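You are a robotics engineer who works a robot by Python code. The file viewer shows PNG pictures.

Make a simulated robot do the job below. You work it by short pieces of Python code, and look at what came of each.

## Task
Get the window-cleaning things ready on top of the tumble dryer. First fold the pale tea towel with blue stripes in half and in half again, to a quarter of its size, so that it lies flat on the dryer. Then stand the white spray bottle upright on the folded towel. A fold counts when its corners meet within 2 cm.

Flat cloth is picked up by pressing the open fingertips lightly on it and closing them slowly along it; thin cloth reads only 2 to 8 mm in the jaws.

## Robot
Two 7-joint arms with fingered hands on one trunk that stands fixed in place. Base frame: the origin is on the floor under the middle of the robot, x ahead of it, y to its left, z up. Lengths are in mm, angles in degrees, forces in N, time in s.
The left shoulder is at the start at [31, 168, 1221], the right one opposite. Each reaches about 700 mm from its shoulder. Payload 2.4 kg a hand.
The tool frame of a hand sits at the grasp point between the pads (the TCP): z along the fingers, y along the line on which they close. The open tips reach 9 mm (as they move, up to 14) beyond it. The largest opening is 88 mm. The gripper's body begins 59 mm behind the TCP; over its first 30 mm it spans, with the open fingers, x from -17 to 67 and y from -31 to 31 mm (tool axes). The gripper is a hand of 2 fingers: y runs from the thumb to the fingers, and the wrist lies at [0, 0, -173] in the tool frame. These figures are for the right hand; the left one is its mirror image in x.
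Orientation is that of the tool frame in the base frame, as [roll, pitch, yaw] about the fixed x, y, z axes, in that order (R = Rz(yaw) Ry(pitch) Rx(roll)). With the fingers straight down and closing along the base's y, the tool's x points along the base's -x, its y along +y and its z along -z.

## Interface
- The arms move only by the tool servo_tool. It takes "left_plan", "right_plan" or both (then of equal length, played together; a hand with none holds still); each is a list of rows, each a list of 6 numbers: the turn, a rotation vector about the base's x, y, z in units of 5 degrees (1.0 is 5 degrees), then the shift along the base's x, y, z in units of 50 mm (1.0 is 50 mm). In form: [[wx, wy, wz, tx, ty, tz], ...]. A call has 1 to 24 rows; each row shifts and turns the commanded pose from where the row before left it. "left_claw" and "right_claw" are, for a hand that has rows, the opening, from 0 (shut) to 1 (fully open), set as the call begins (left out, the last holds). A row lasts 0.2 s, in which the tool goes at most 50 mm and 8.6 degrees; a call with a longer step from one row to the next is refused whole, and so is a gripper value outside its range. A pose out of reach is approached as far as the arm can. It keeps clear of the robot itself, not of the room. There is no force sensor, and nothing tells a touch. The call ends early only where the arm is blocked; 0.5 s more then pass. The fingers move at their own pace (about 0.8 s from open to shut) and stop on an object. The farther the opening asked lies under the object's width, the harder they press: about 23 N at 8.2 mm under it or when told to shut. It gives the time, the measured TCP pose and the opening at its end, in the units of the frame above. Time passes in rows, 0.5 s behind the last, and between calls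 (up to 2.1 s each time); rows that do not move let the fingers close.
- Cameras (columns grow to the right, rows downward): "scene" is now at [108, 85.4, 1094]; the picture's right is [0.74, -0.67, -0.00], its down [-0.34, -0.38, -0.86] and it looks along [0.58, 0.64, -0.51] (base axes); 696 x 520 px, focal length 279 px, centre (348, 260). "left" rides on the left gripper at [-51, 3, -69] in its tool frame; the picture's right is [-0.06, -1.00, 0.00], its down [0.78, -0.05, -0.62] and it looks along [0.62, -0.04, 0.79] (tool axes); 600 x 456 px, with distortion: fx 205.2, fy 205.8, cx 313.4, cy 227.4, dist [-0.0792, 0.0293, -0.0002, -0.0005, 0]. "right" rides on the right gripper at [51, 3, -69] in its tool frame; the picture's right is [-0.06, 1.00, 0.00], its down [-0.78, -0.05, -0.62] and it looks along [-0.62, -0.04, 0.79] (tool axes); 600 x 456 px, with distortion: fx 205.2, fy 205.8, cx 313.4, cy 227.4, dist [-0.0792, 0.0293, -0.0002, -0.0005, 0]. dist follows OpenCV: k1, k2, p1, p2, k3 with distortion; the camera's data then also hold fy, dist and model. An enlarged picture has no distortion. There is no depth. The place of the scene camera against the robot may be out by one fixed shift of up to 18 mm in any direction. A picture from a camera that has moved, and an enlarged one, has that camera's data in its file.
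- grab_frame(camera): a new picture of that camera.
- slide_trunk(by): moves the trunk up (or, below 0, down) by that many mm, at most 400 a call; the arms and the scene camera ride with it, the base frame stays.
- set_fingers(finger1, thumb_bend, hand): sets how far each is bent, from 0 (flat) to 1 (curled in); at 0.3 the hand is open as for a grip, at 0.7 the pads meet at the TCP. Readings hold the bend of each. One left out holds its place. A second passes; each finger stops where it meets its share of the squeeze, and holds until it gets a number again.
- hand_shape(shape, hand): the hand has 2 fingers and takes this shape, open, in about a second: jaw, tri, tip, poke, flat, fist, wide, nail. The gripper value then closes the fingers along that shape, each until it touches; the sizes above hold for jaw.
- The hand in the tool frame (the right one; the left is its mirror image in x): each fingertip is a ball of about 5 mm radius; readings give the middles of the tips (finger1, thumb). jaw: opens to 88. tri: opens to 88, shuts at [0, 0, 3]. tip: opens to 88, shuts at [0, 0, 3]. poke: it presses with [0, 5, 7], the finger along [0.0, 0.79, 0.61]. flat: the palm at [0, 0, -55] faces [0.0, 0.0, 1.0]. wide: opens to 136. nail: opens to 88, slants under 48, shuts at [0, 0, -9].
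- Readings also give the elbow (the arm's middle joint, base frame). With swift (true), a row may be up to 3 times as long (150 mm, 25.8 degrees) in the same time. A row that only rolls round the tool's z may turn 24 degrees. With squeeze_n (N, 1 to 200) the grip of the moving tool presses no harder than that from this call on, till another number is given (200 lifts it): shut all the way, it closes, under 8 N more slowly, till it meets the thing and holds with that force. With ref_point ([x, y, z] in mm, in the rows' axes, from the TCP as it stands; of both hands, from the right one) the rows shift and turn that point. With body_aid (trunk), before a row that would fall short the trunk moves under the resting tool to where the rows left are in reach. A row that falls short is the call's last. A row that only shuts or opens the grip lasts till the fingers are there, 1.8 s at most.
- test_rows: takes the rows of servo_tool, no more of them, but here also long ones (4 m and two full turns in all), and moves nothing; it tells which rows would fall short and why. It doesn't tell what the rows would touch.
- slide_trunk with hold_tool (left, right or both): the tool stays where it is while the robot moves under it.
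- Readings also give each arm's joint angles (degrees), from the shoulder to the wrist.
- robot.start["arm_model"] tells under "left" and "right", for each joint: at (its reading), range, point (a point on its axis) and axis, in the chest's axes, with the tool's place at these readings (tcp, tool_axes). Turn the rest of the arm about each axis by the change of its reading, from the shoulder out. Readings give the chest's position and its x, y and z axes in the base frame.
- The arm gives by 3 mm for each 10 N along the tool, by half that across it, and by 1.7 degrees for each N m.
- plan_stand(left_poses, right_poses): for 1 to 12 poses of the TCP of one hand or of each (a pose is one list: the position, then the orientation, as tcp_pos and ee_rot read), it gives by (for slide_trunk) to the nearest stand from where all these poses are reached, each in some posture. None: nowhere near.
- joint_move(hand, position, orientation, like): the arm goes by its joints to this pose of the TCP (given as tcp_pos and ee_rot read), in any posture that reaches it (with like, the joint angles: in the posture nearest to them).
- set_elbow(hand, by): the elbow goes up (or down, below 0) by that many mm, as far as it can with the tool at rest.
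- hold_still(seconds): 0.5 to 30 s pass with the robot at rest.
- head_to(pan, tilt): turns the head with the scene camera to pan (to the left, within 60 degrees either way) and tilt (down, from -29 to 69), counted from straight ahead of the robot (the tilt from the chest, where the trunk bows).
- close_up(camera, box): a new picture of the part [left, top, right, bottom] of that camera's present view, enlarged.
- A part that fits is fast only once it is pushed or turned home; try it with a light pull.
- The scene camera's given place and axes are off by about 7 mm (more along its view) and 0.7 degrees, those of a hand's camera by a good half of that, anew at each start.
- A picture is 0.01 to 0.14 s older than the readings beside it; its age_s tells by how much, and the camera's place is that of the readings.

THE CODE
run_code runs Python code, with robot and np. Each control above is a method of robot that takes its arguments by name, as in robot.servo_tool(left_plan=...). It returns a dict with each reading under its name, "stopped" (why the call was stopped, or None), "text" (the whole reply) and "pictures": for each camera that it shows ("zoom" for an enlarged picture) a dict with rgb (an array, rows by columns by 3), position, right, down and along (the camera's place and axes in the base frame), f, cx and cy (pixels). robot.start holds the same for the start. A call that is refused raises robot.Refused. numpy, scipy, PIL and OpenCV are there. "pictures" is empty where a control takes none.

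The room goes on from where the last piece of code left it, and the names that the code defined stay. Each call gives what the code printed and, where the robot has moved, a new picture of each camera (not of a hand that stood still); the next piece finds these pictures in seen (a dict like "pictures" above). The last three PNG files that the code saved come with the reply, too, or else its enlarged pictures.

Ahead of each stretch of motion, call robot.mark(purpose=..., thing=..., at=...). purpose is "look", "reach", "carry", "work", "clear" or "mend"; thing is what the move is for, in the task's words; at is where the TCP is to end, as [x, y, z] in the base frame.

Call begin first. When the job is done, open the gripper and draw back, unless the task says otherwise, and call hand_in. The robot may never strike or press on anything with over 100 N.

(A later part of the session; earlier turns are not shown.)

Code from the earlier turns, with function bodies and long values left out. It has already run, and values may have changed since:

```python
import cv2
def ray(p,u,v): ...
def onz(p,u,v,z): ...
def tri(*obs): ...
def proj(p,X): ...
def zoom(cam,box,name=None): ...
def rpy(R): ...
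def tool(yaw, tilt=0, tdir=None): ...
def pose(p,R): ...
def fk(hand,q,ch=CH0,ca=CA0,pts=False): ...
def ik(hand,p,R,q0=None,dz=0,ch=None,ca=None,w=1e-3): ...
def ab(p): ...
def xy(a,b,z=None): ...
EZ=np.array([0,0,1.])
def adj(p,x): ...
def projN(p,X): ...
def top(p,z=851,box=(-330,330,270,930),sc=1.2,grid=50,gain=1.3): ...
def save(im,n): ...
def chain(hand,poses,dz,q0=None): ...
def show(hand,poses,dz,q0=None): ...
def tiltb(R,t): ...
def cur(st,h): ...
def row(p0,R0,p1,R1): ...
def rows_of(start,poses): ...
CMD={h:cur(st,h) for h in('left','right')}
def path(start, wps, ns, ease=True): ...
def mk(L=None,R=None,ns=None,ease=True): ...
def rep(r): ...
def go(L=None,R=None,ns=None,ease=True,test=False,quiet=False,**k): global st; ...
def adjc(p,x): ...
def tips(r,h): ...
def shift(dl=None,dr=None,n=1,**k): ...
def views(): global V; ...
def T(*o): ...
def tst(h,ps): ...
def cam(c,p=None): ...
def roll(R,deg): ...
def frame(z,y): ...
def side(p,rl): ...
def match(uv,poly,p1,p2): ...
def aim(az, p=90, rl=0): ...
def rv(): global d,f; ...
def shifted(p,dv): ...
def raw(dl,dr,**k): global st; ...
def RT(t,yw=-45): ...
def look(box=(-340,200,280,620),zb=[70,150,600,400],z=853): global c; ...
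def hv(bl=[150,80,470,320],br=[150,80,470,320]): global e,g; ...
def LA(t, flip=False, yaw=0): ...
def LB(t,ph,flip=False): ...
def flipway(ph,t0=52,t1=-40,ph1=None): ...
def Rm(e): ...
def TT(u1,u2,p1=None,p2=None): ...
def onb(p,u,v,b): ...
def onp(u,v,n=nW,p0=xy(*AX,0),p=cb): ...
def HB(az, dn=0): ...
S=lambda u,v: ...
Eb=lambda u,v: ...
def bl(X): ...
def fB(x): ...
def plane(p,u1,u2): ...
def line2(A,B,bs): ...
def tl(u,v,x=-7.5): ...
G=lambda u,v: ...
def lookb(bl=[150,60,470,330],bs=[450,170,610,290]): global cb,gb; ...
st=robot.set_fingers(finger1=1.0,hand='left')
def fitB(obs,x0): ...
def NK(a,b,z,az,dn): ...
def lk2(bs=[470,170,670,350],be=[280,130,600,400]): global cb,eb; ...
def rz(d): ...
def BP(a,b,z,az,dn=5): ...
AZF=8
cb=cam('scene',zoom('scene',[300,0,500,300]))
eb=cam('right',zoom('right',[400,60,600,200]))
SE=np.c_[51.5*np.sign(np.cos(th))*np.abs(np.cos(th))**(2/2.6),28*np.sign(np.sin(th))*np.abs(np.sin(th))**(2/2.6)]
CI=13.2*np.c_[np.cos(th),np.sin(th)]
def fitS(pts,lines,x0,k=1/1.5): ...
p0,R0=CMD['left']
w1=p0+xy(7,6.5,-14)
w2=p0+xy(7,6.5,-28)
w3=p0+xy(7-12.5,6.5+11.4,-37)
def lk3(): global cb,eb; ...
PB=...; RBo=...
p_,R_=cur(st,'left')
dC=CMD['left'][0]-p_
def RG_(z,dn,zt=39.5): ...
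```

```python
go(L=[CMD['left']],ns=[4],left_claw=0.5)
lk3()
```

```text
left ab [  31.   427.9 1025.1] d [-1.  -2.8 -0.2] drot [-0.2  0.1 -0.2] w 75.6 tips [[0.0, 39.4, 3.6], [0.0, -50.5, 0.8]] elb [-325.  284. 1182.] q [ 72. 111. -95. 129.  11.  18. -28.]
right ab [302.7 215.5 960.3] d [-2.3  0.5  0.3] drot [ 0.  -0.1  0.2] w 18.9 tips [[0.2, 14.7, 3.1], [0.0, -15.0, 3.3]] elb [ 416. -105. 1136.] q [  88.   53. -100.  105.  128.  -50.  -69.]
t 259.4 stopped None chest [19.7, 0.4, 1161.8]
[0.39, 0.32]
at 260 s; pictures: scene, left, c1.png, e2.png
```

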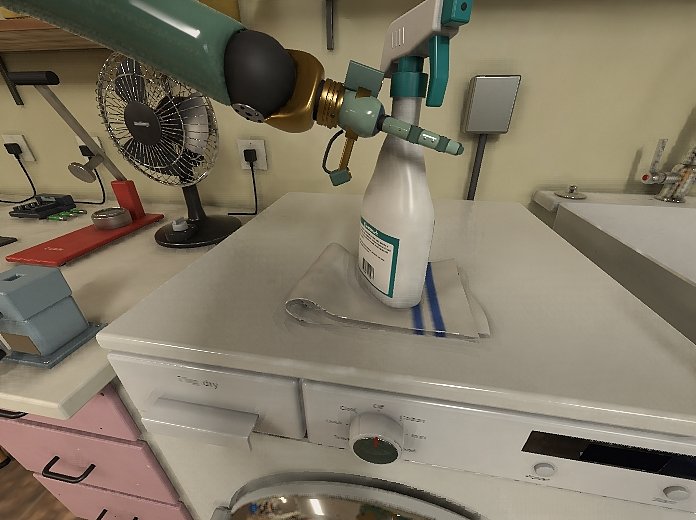

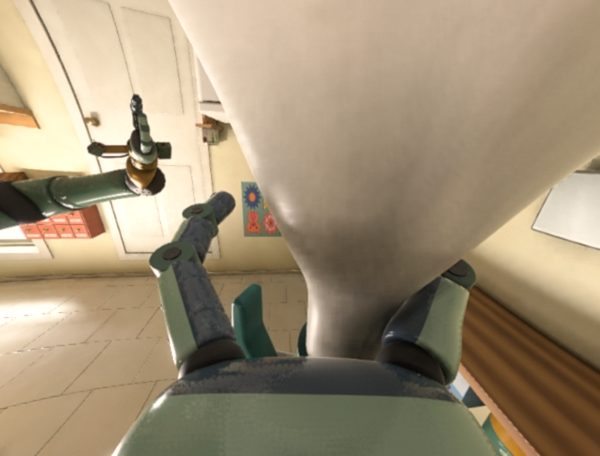

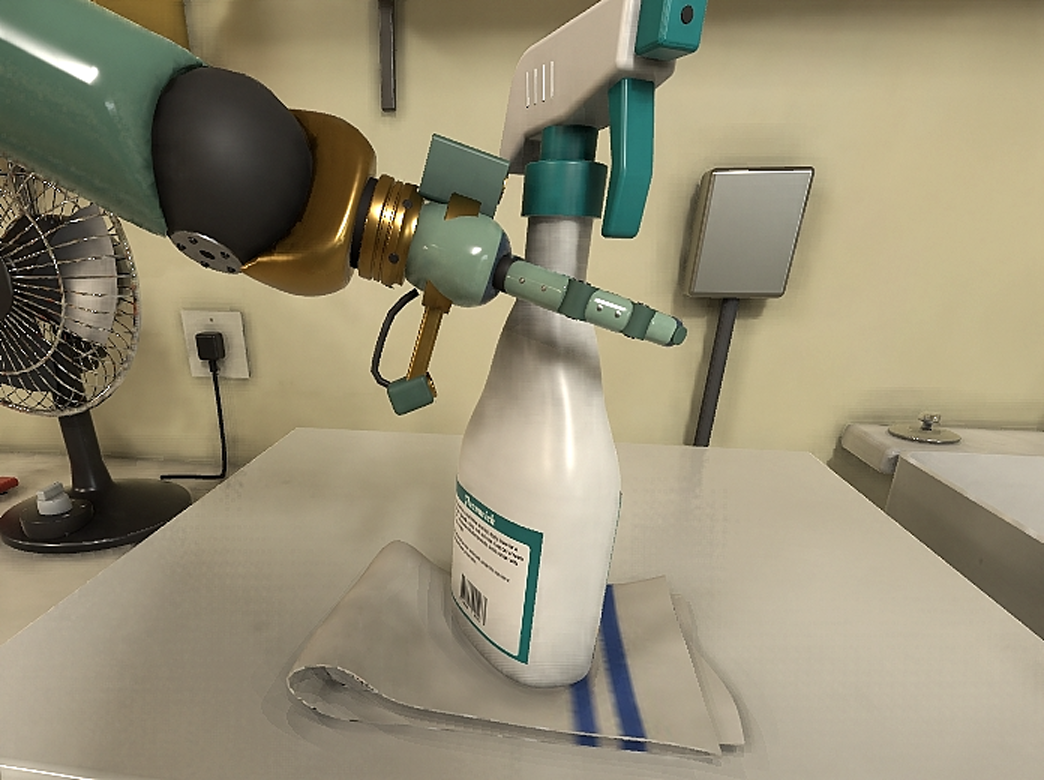

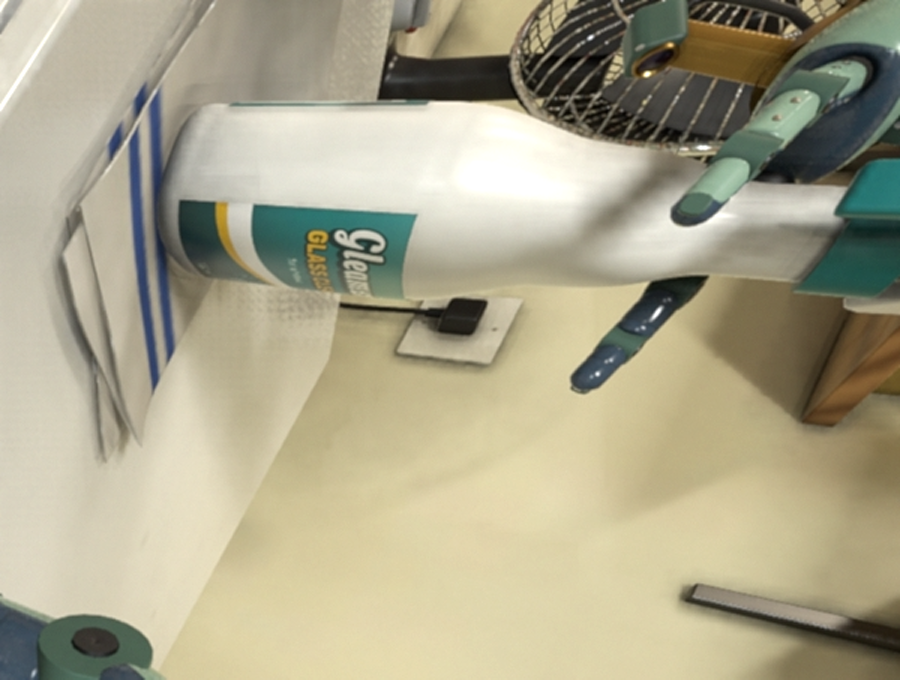

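```python
cb=cam('scene',zoom('scene',[250,0,530,350]));eb=cam('right',zoom('right',[360,50,600,230]))
PB,RBo=fitS([('TR',cb,542,533),('BR',cb,528,664),('bar',cb,473,599),('col',cb,562,215)],
 [(cb,(457,481),(451,590),SE,(20,85)),(cb,(622,493),(591,665),SE,(20,85)),(cb,(529,222),(526,255),CI,(185,203)),(cb,(592,222),(587,280),CI,(185,203)),(eb,(232,103),(428,101),SE,(20,85)),(eb,(212,280),(402,298),SE,(20,85)),(eb,(790,184),(845,186),CI,(185,203)),(eb,(720,277),(795,281),CI,(185,203))],np.r_[-8,428,860,0,0,-1.0])
p_,R_=cur(st,'left')
for h in (0,80,135,170,180,190,206): print(h,(PB+RBo@[0,0,h]).round(),(R_.T@(xy(*(PB+RBo@[0,0,h]))-p_)).round(1))
gb=cam('left',zoom('left',[220,190,500,400]))
save(cv2.resize(np.clip(gb['rgb']*1.5,0,255).astype('u1'),None,fx=1.5,fy=1.5,interpolation=cv2.INTER_CUBIC),'g2.png')
e3=cam('right',zoom('right',[510,90,600,190]))
save(cv2.resize(np.clip(e3['rgb']*1.4,0,255).astype('u1'),None,fx=1.5,fy=1.5,interpolation=cv2.INTER_CUBIC),'e2.png')
```

```text
base [ -8.  430.9 854.3] lean a,b deg [1.4 1.2] label az -59.1 res [-0.1  0.5  0.6 -0.3 -0.2 -0.6 -0.3  1.2  1.2  0.8 -0.9 -0.1  1.3  1.1
  1.   0.9 -0.1 -0.1  0.3 -0.6  0.6  0.8  2.2  0.7  0.2  0.2  0.9  0.2]
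0 [ -8. 431. 854.] [-174.5   -9.    13.4]
80 [ -6. 433. 934.] [-97.4 -10.1  -7.9]
135 [ -5. 434. 989.] [-44.4 -10.8 -22.5]
170 [  -4.  435. 1024.] [-10.6 -11.3 -31.8]
180 [  -3.  435. 1034.] [ -1.  -11.4 -34.4]
190 [  -3.  435. 1044.] [  8.7 -11.6 -37.1]
206 [  -3.  435. 1060.] [ 24.1 -11.8 -41.3]
at 263 s; pictures: g2.png, e2.png
```

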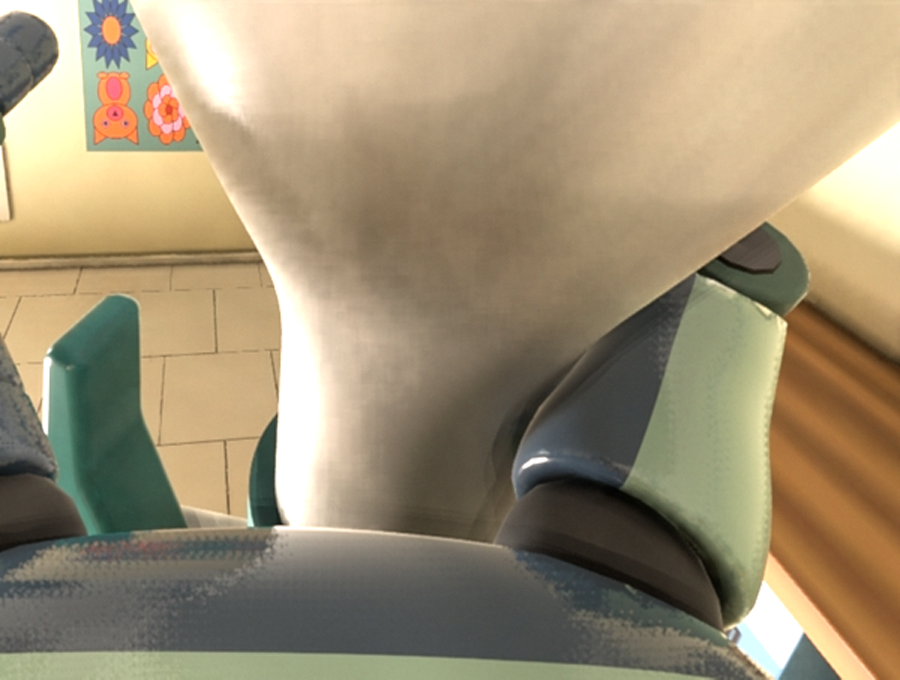

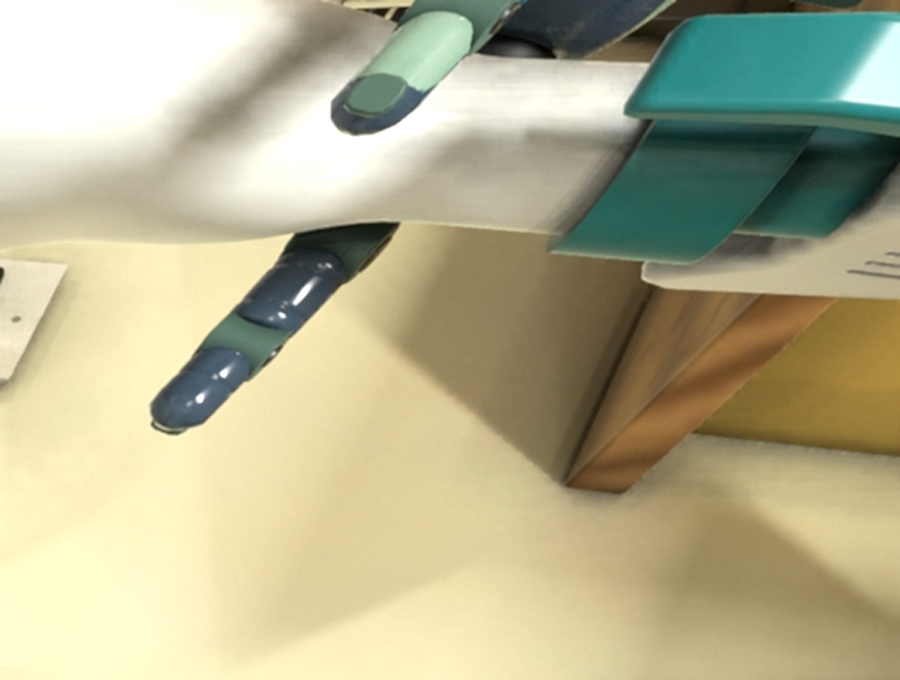

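```python
p0,R0=CMD['left'];hd=xy(np.cos(np.radians(AZF)),np.sin(np.radians(AZF)),0);yv=R0@[0,1,0]
robot.mark(purpose='clear',thing='white spray bottle',at=list(p0-190*hd-5*yv+20*EZ))
go(L=[(p0-18*hd-4*yv+2*EZ,R0)],ns=[4])
lk3()
```

```text
left ab [  13.8  428.9 1027.2] d [ 0.1 -3.3 -0.1] drot [-0.2  0.1 -0.2] w 70.0 tips [[0.0, 39.4, 3.6], [0.3, -40.5, 2.3]] elb [-335.  269. 1194.] q [ 72. 114. -95. 128.  10.  22. -27.]
right ab [302.9 215.3 960.3] d [-2.1  0.3  0.3] drot [ 0.1 -0.1  0.1] w 18.9 tips [[0.2, 14.7, 3.1], [0.0, -15.0, 3.3]] elb [ 416. -105. 1136.] q [  88.   53. -100.  105.  128.  -50.  -69.]
t 264.0 stopped None chest [19.6, 0.2, 1161.8]
[0.39, 0.37]
at 264 s; pictures: scene, left, c1.png, e2.png
```

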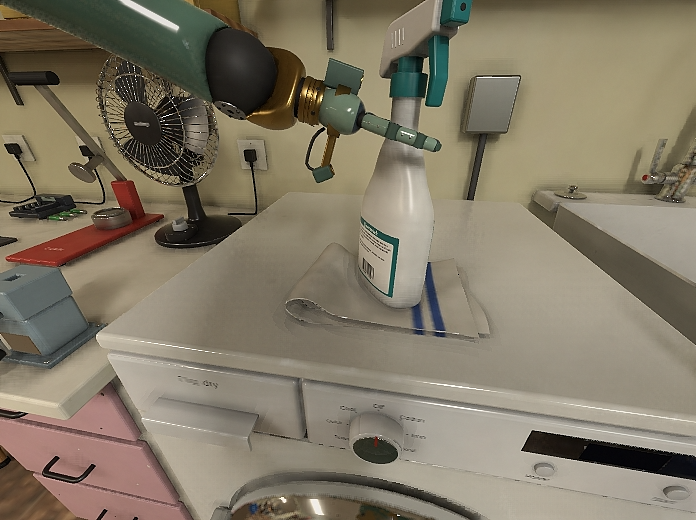

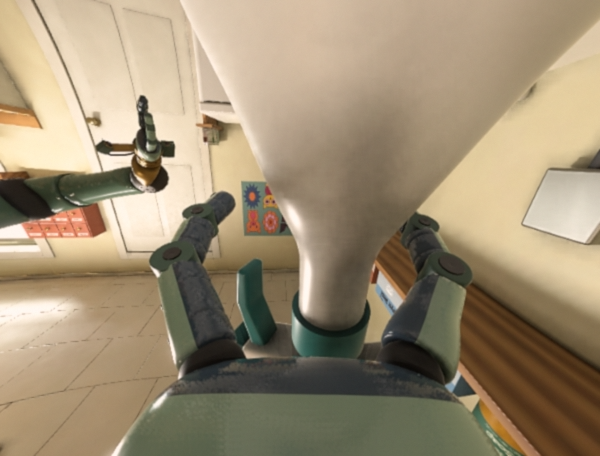

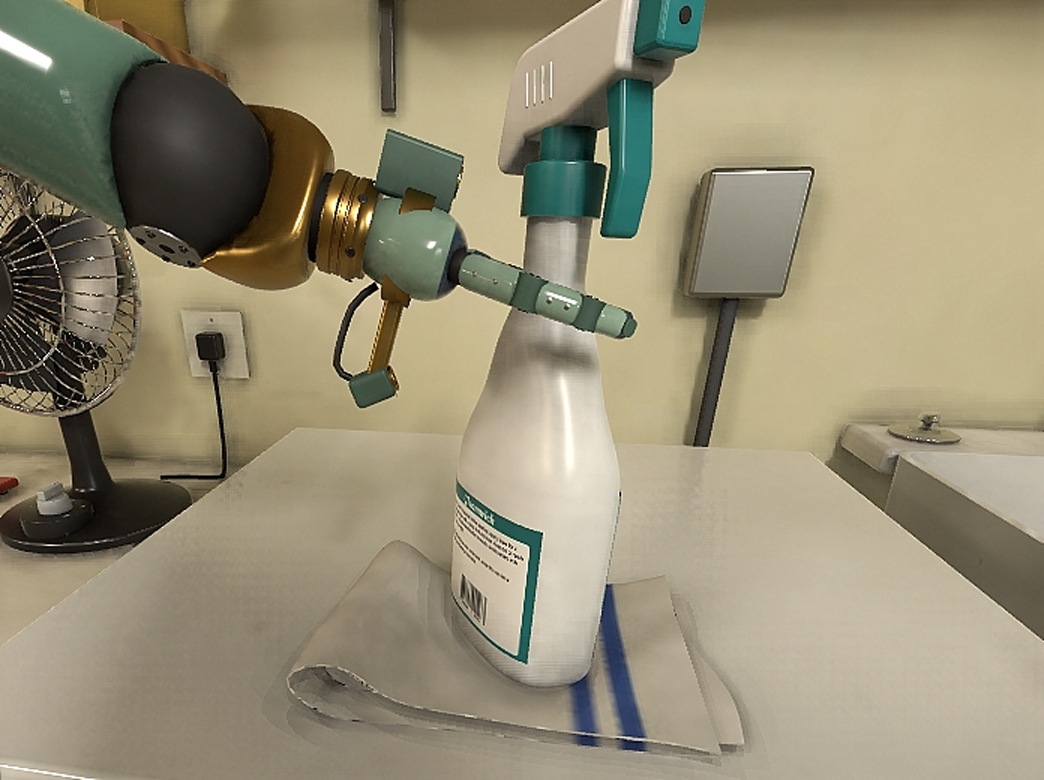

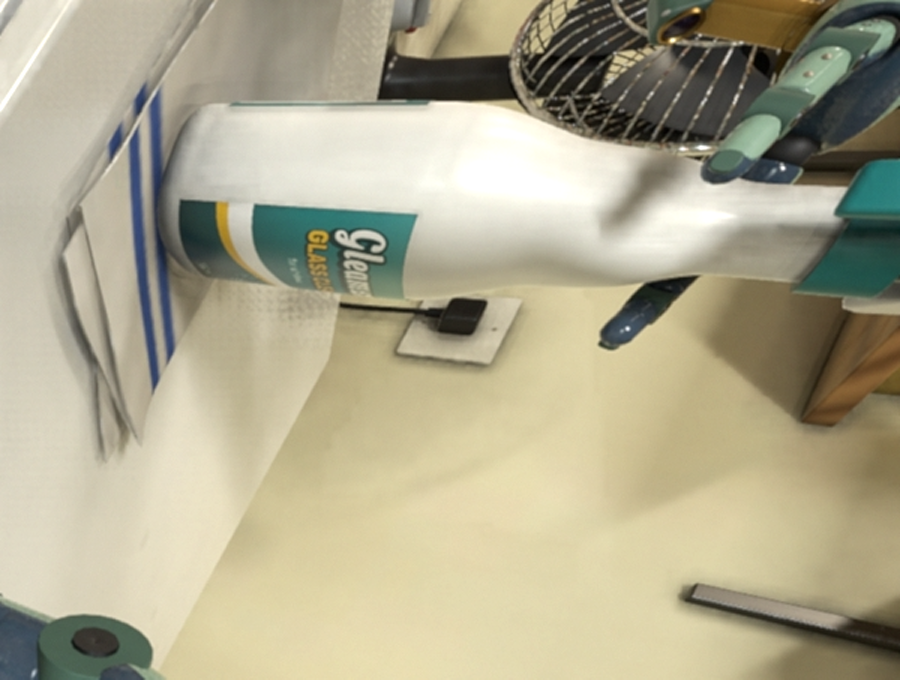

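```python
p0,R0=CMD['left']
go(L=[(p0-60*hd-4*yv,R0),(p0-170*hd-4*yv+20*EZ,HB(AZF+8,25))],ns=[4,5])
c1=cam('scene',zoom('scene',[440,245,510,350]));c2=cam('scene',zoom('scene',[460,315,505,349]))
e3=cam('right',zoom('right',[362,85,412,175]))
save(np.hstack([np.clip(c1['rgb']*1.25,0,255).astype('u1'),np.clip(c2['rgb']*1.25,0,255).astype('u1')]),'c1.png')
save(cv2.resize(np.clip(e3['rgb']*1.4,0,255).astype('u1'),None,fx=1.5,fy=1.5,interpolation=cv2.INTER_CUBIC),'e2.png')
c=cam('scene',zoom('scene',[260,210,500,360]));save(cv2.resize(np.clip(c['rgb']*1.25,0,255).astype('u1'),None,fx=1.5,fy=1.5,interpolation=cv2.INTER_CUBIC),'d.png')
```

```text
left ab [-156.1  408.7 1047.7] d [-0.9 -3.8  0.4] drot [-0.1  0.3 -0.5] w 69.5 tips [[0.0, 39.4, 3.6], [0.3, -40.5, 2.3]] elb [-343.  157. 1261.] q [ 62. 142. -97. 120.   6.  49. -26.]
right ab [302.9 215.2 960.3] d [-2.1  0.2  0.3] drot [ 0.1 -0.1  0.1] w 18.9 tips [[0.2, 14.7, 3.1], [0.0, -15.0, 3.3]] elb [ 416. -105. 1136.] q [ 88.  53. -99. 105. 128. -50. -69.]
t 266.3 stopped None chest [18.9, 0.1, 1161.8]
at 266 s; pictures: scene, left, c1.png, e2.png, d.png
```

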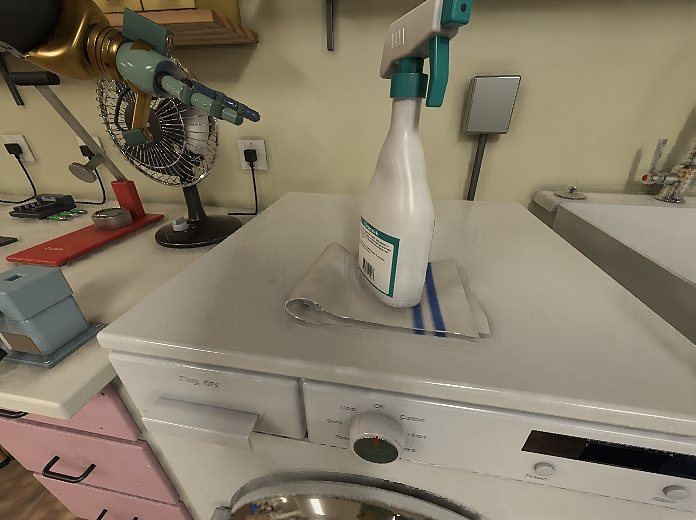

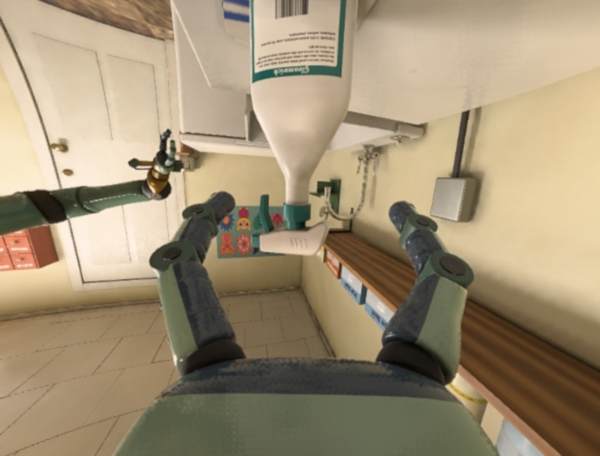

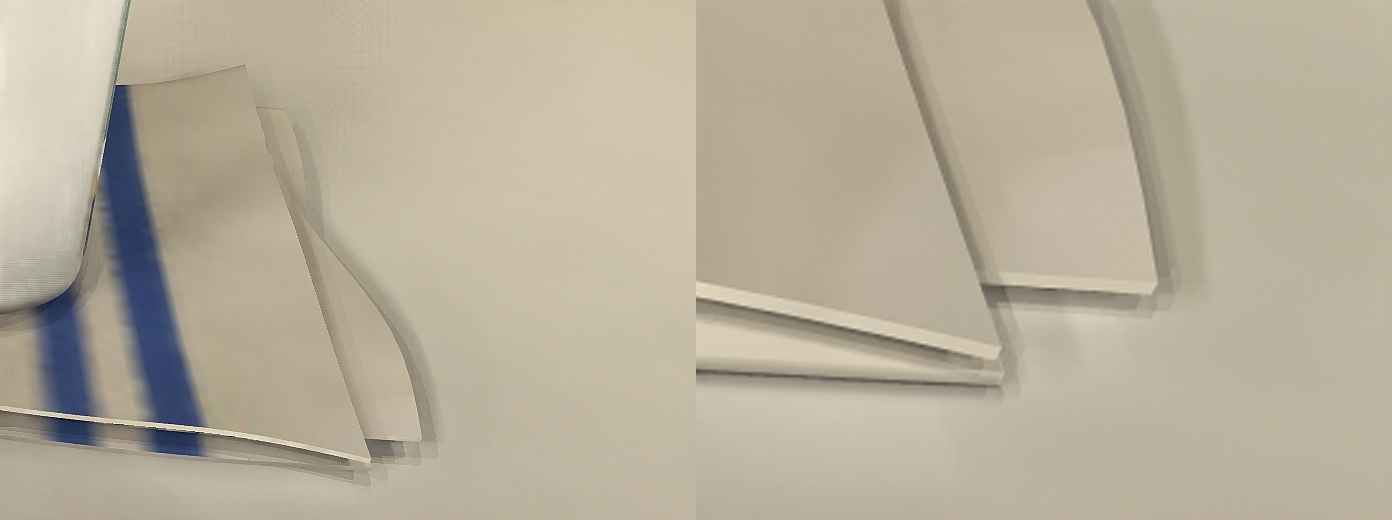

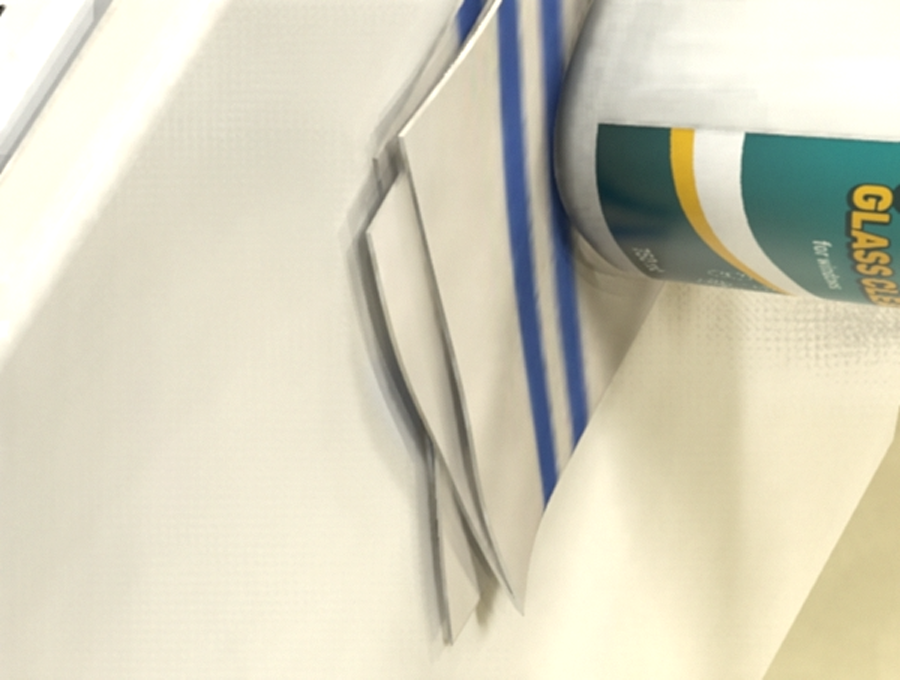

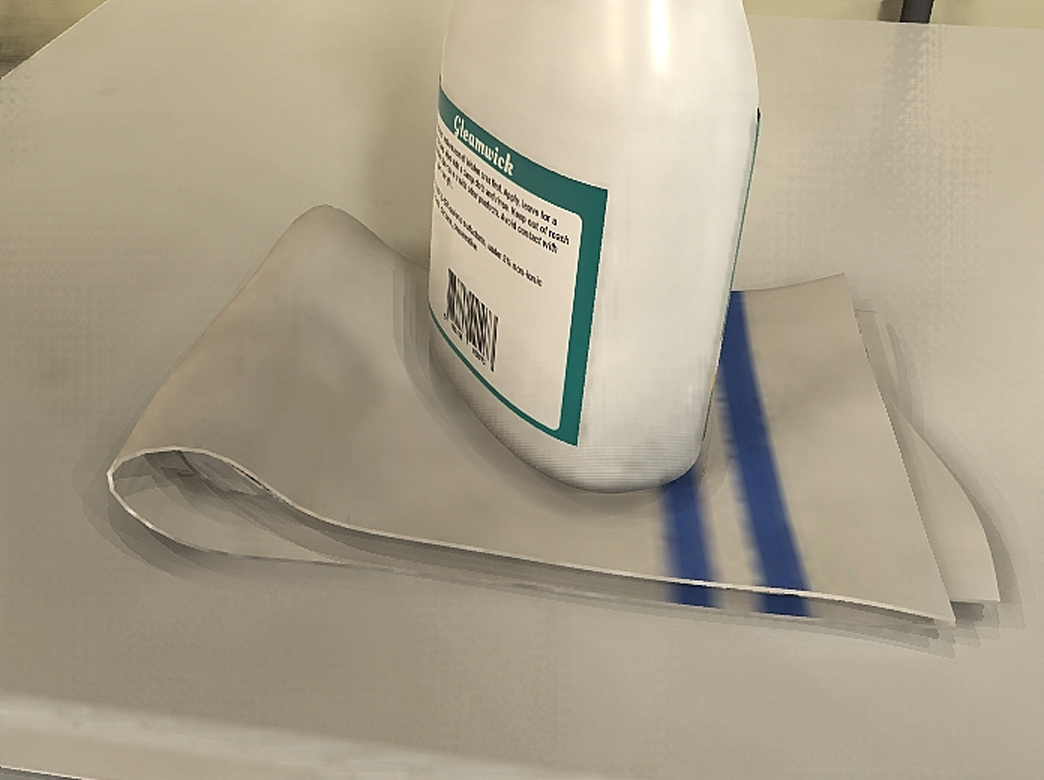

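```python
k=1/1.5
A=dict(outer=T((c2,999-696,353),(e3,400*k,136*k)),inner=T((c2,1155-696,289),(e3,368*k,231*k)),low=T((c2,1001-696,380),(e3,375*k,160*k)),
 ftop=T((c1,245,66),(e3,523*k,612*k)),flow=T((c1,287,110),(e3,449*k,642*k)))
for n_,v_ in A.items(): print(n_,v_)
import itertools
for a_,b_ in [('outer','inner'),('outer','low'),('inner','low'),('ftop','flow')]: print(a_,b_,np.linalg.norm(A[a_][0]-A[b_][0]).round(1))
lt=A['low'][0]+[-3,0,2];print('inner-lying top (est.)',np.linalg.norm(A['inner'][0]-lt).round(1))
print('near loop',onb(c,178*k,448*k,352),'far loop',[onb(c,325*k,206*k,b_) for b_ in (485,495)])
```

```text
outer (array([ 84.7, 353.8, 857.6]), [0.4, 0.4])
inner (array([ 97.2, 363.9, 855.5]), [0.4, 0.4])
low (array([ 86.8, 357.2, 852.6]), [0.7, 0.7])
ftop (array([ 82.5, 500.7, 867.6]), [0.5, 0.5])
flow (array([ 96.5, 500.7, 853.9]), [0.0, 0.0])
outer inner 16.2
outer low 6.4
inner low 12.7
ftop flow 19.5
inner-lying top (est.) 15.0
near loop [-92.8 352.  883.8] far loop [array([-86. , 485. , 885.2]), array([-88.2, 495. , 880.5])]
at 266 s; pictures: none, as the robot has not moved
```

```python
cA=cam('scene',zoom('scene',[250,0,530,350]))
st=robot.hold_still(seconds=5)
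cB=cam('scene',zoom('scene',[250,0,530,350]))
d_=np.abs(cv2.GaussianBlur(cA['rgb'].astype('f4'),(0,0),1)-cv2.GaussianBlur(cB['rgb'].astype('f4'),(0,0),1)).max(2);print('max diff',d_.max(),(d_>25).sum())
c2=cam('scene',zoom('scene',[440,250,480,280]));e3=cam('right',zoom('right',[372,145,412,178]))
save(np.hstack([np.clip(c2['rgb']*1.25,0,255).astype('u1')[:453],np.clip(e3['rgb']*1.25,0,255).astype('u1')]),'h.png')
```

```text
max diff 68.88336 139
at 271 s; pictures: scene, h.png
```

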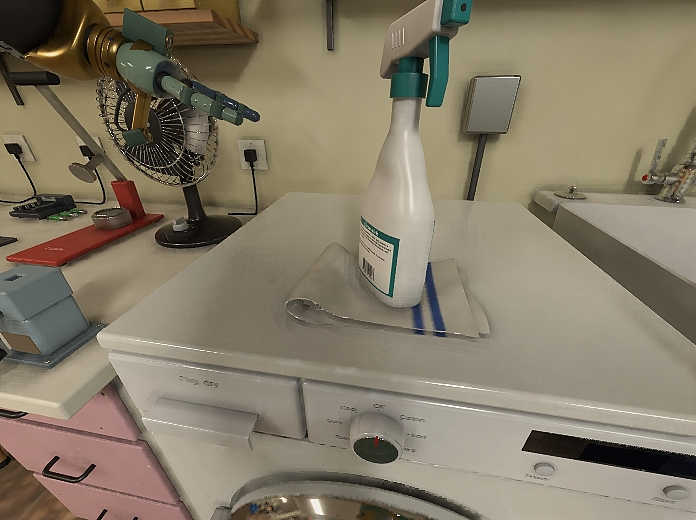

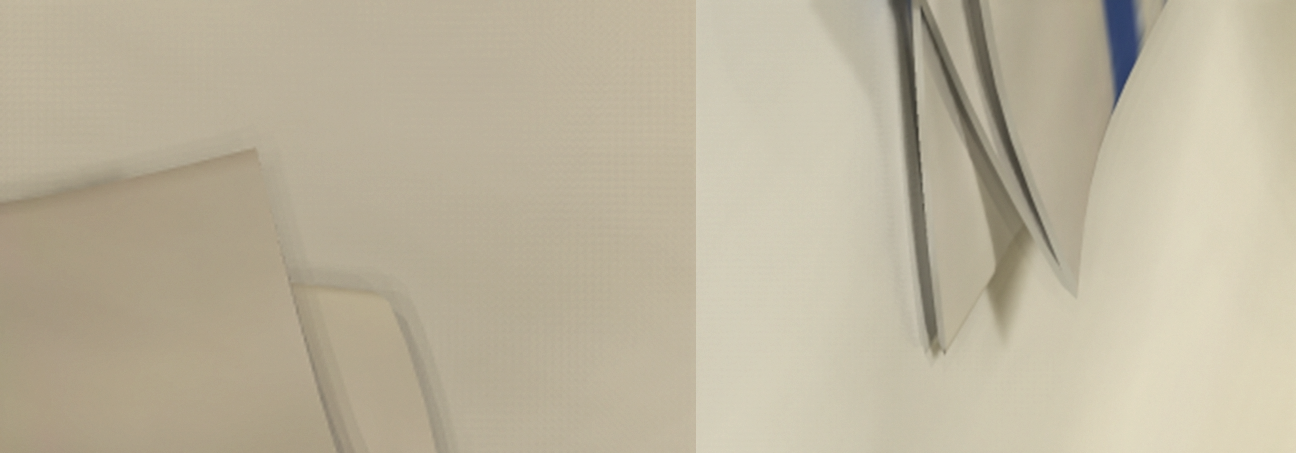

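```python
ft=T((c2,256,149),(e3,1075-696,293));fl=T((c2,387,295),(e3,940-696,353));print(ft,fl,np.linalg.norm(ft[0]-fl[0]),np.linalg.norm((ft[0]-fl[0])[:2]))
im=cB['rgb'].copy();im[d_>25]=(255,0,0);save(im,'h.png')
```

```text
(array([ 82.6, 501. , 867.7]), [0.4, 0.4]) (array([ 96.5, 502. , 853.6]), [0.4, 0.4]) 19.807549499099885 13.924159235616672
at 271 s; pictures: h.png
```

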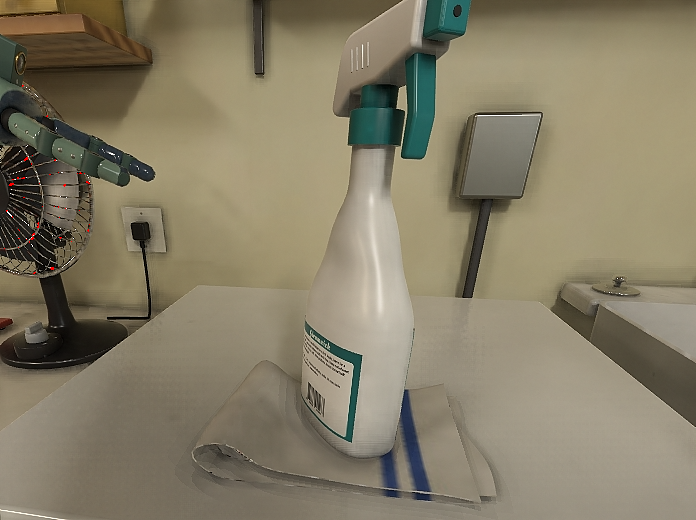

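Request:
hand_in()

```text
Handed in.
```

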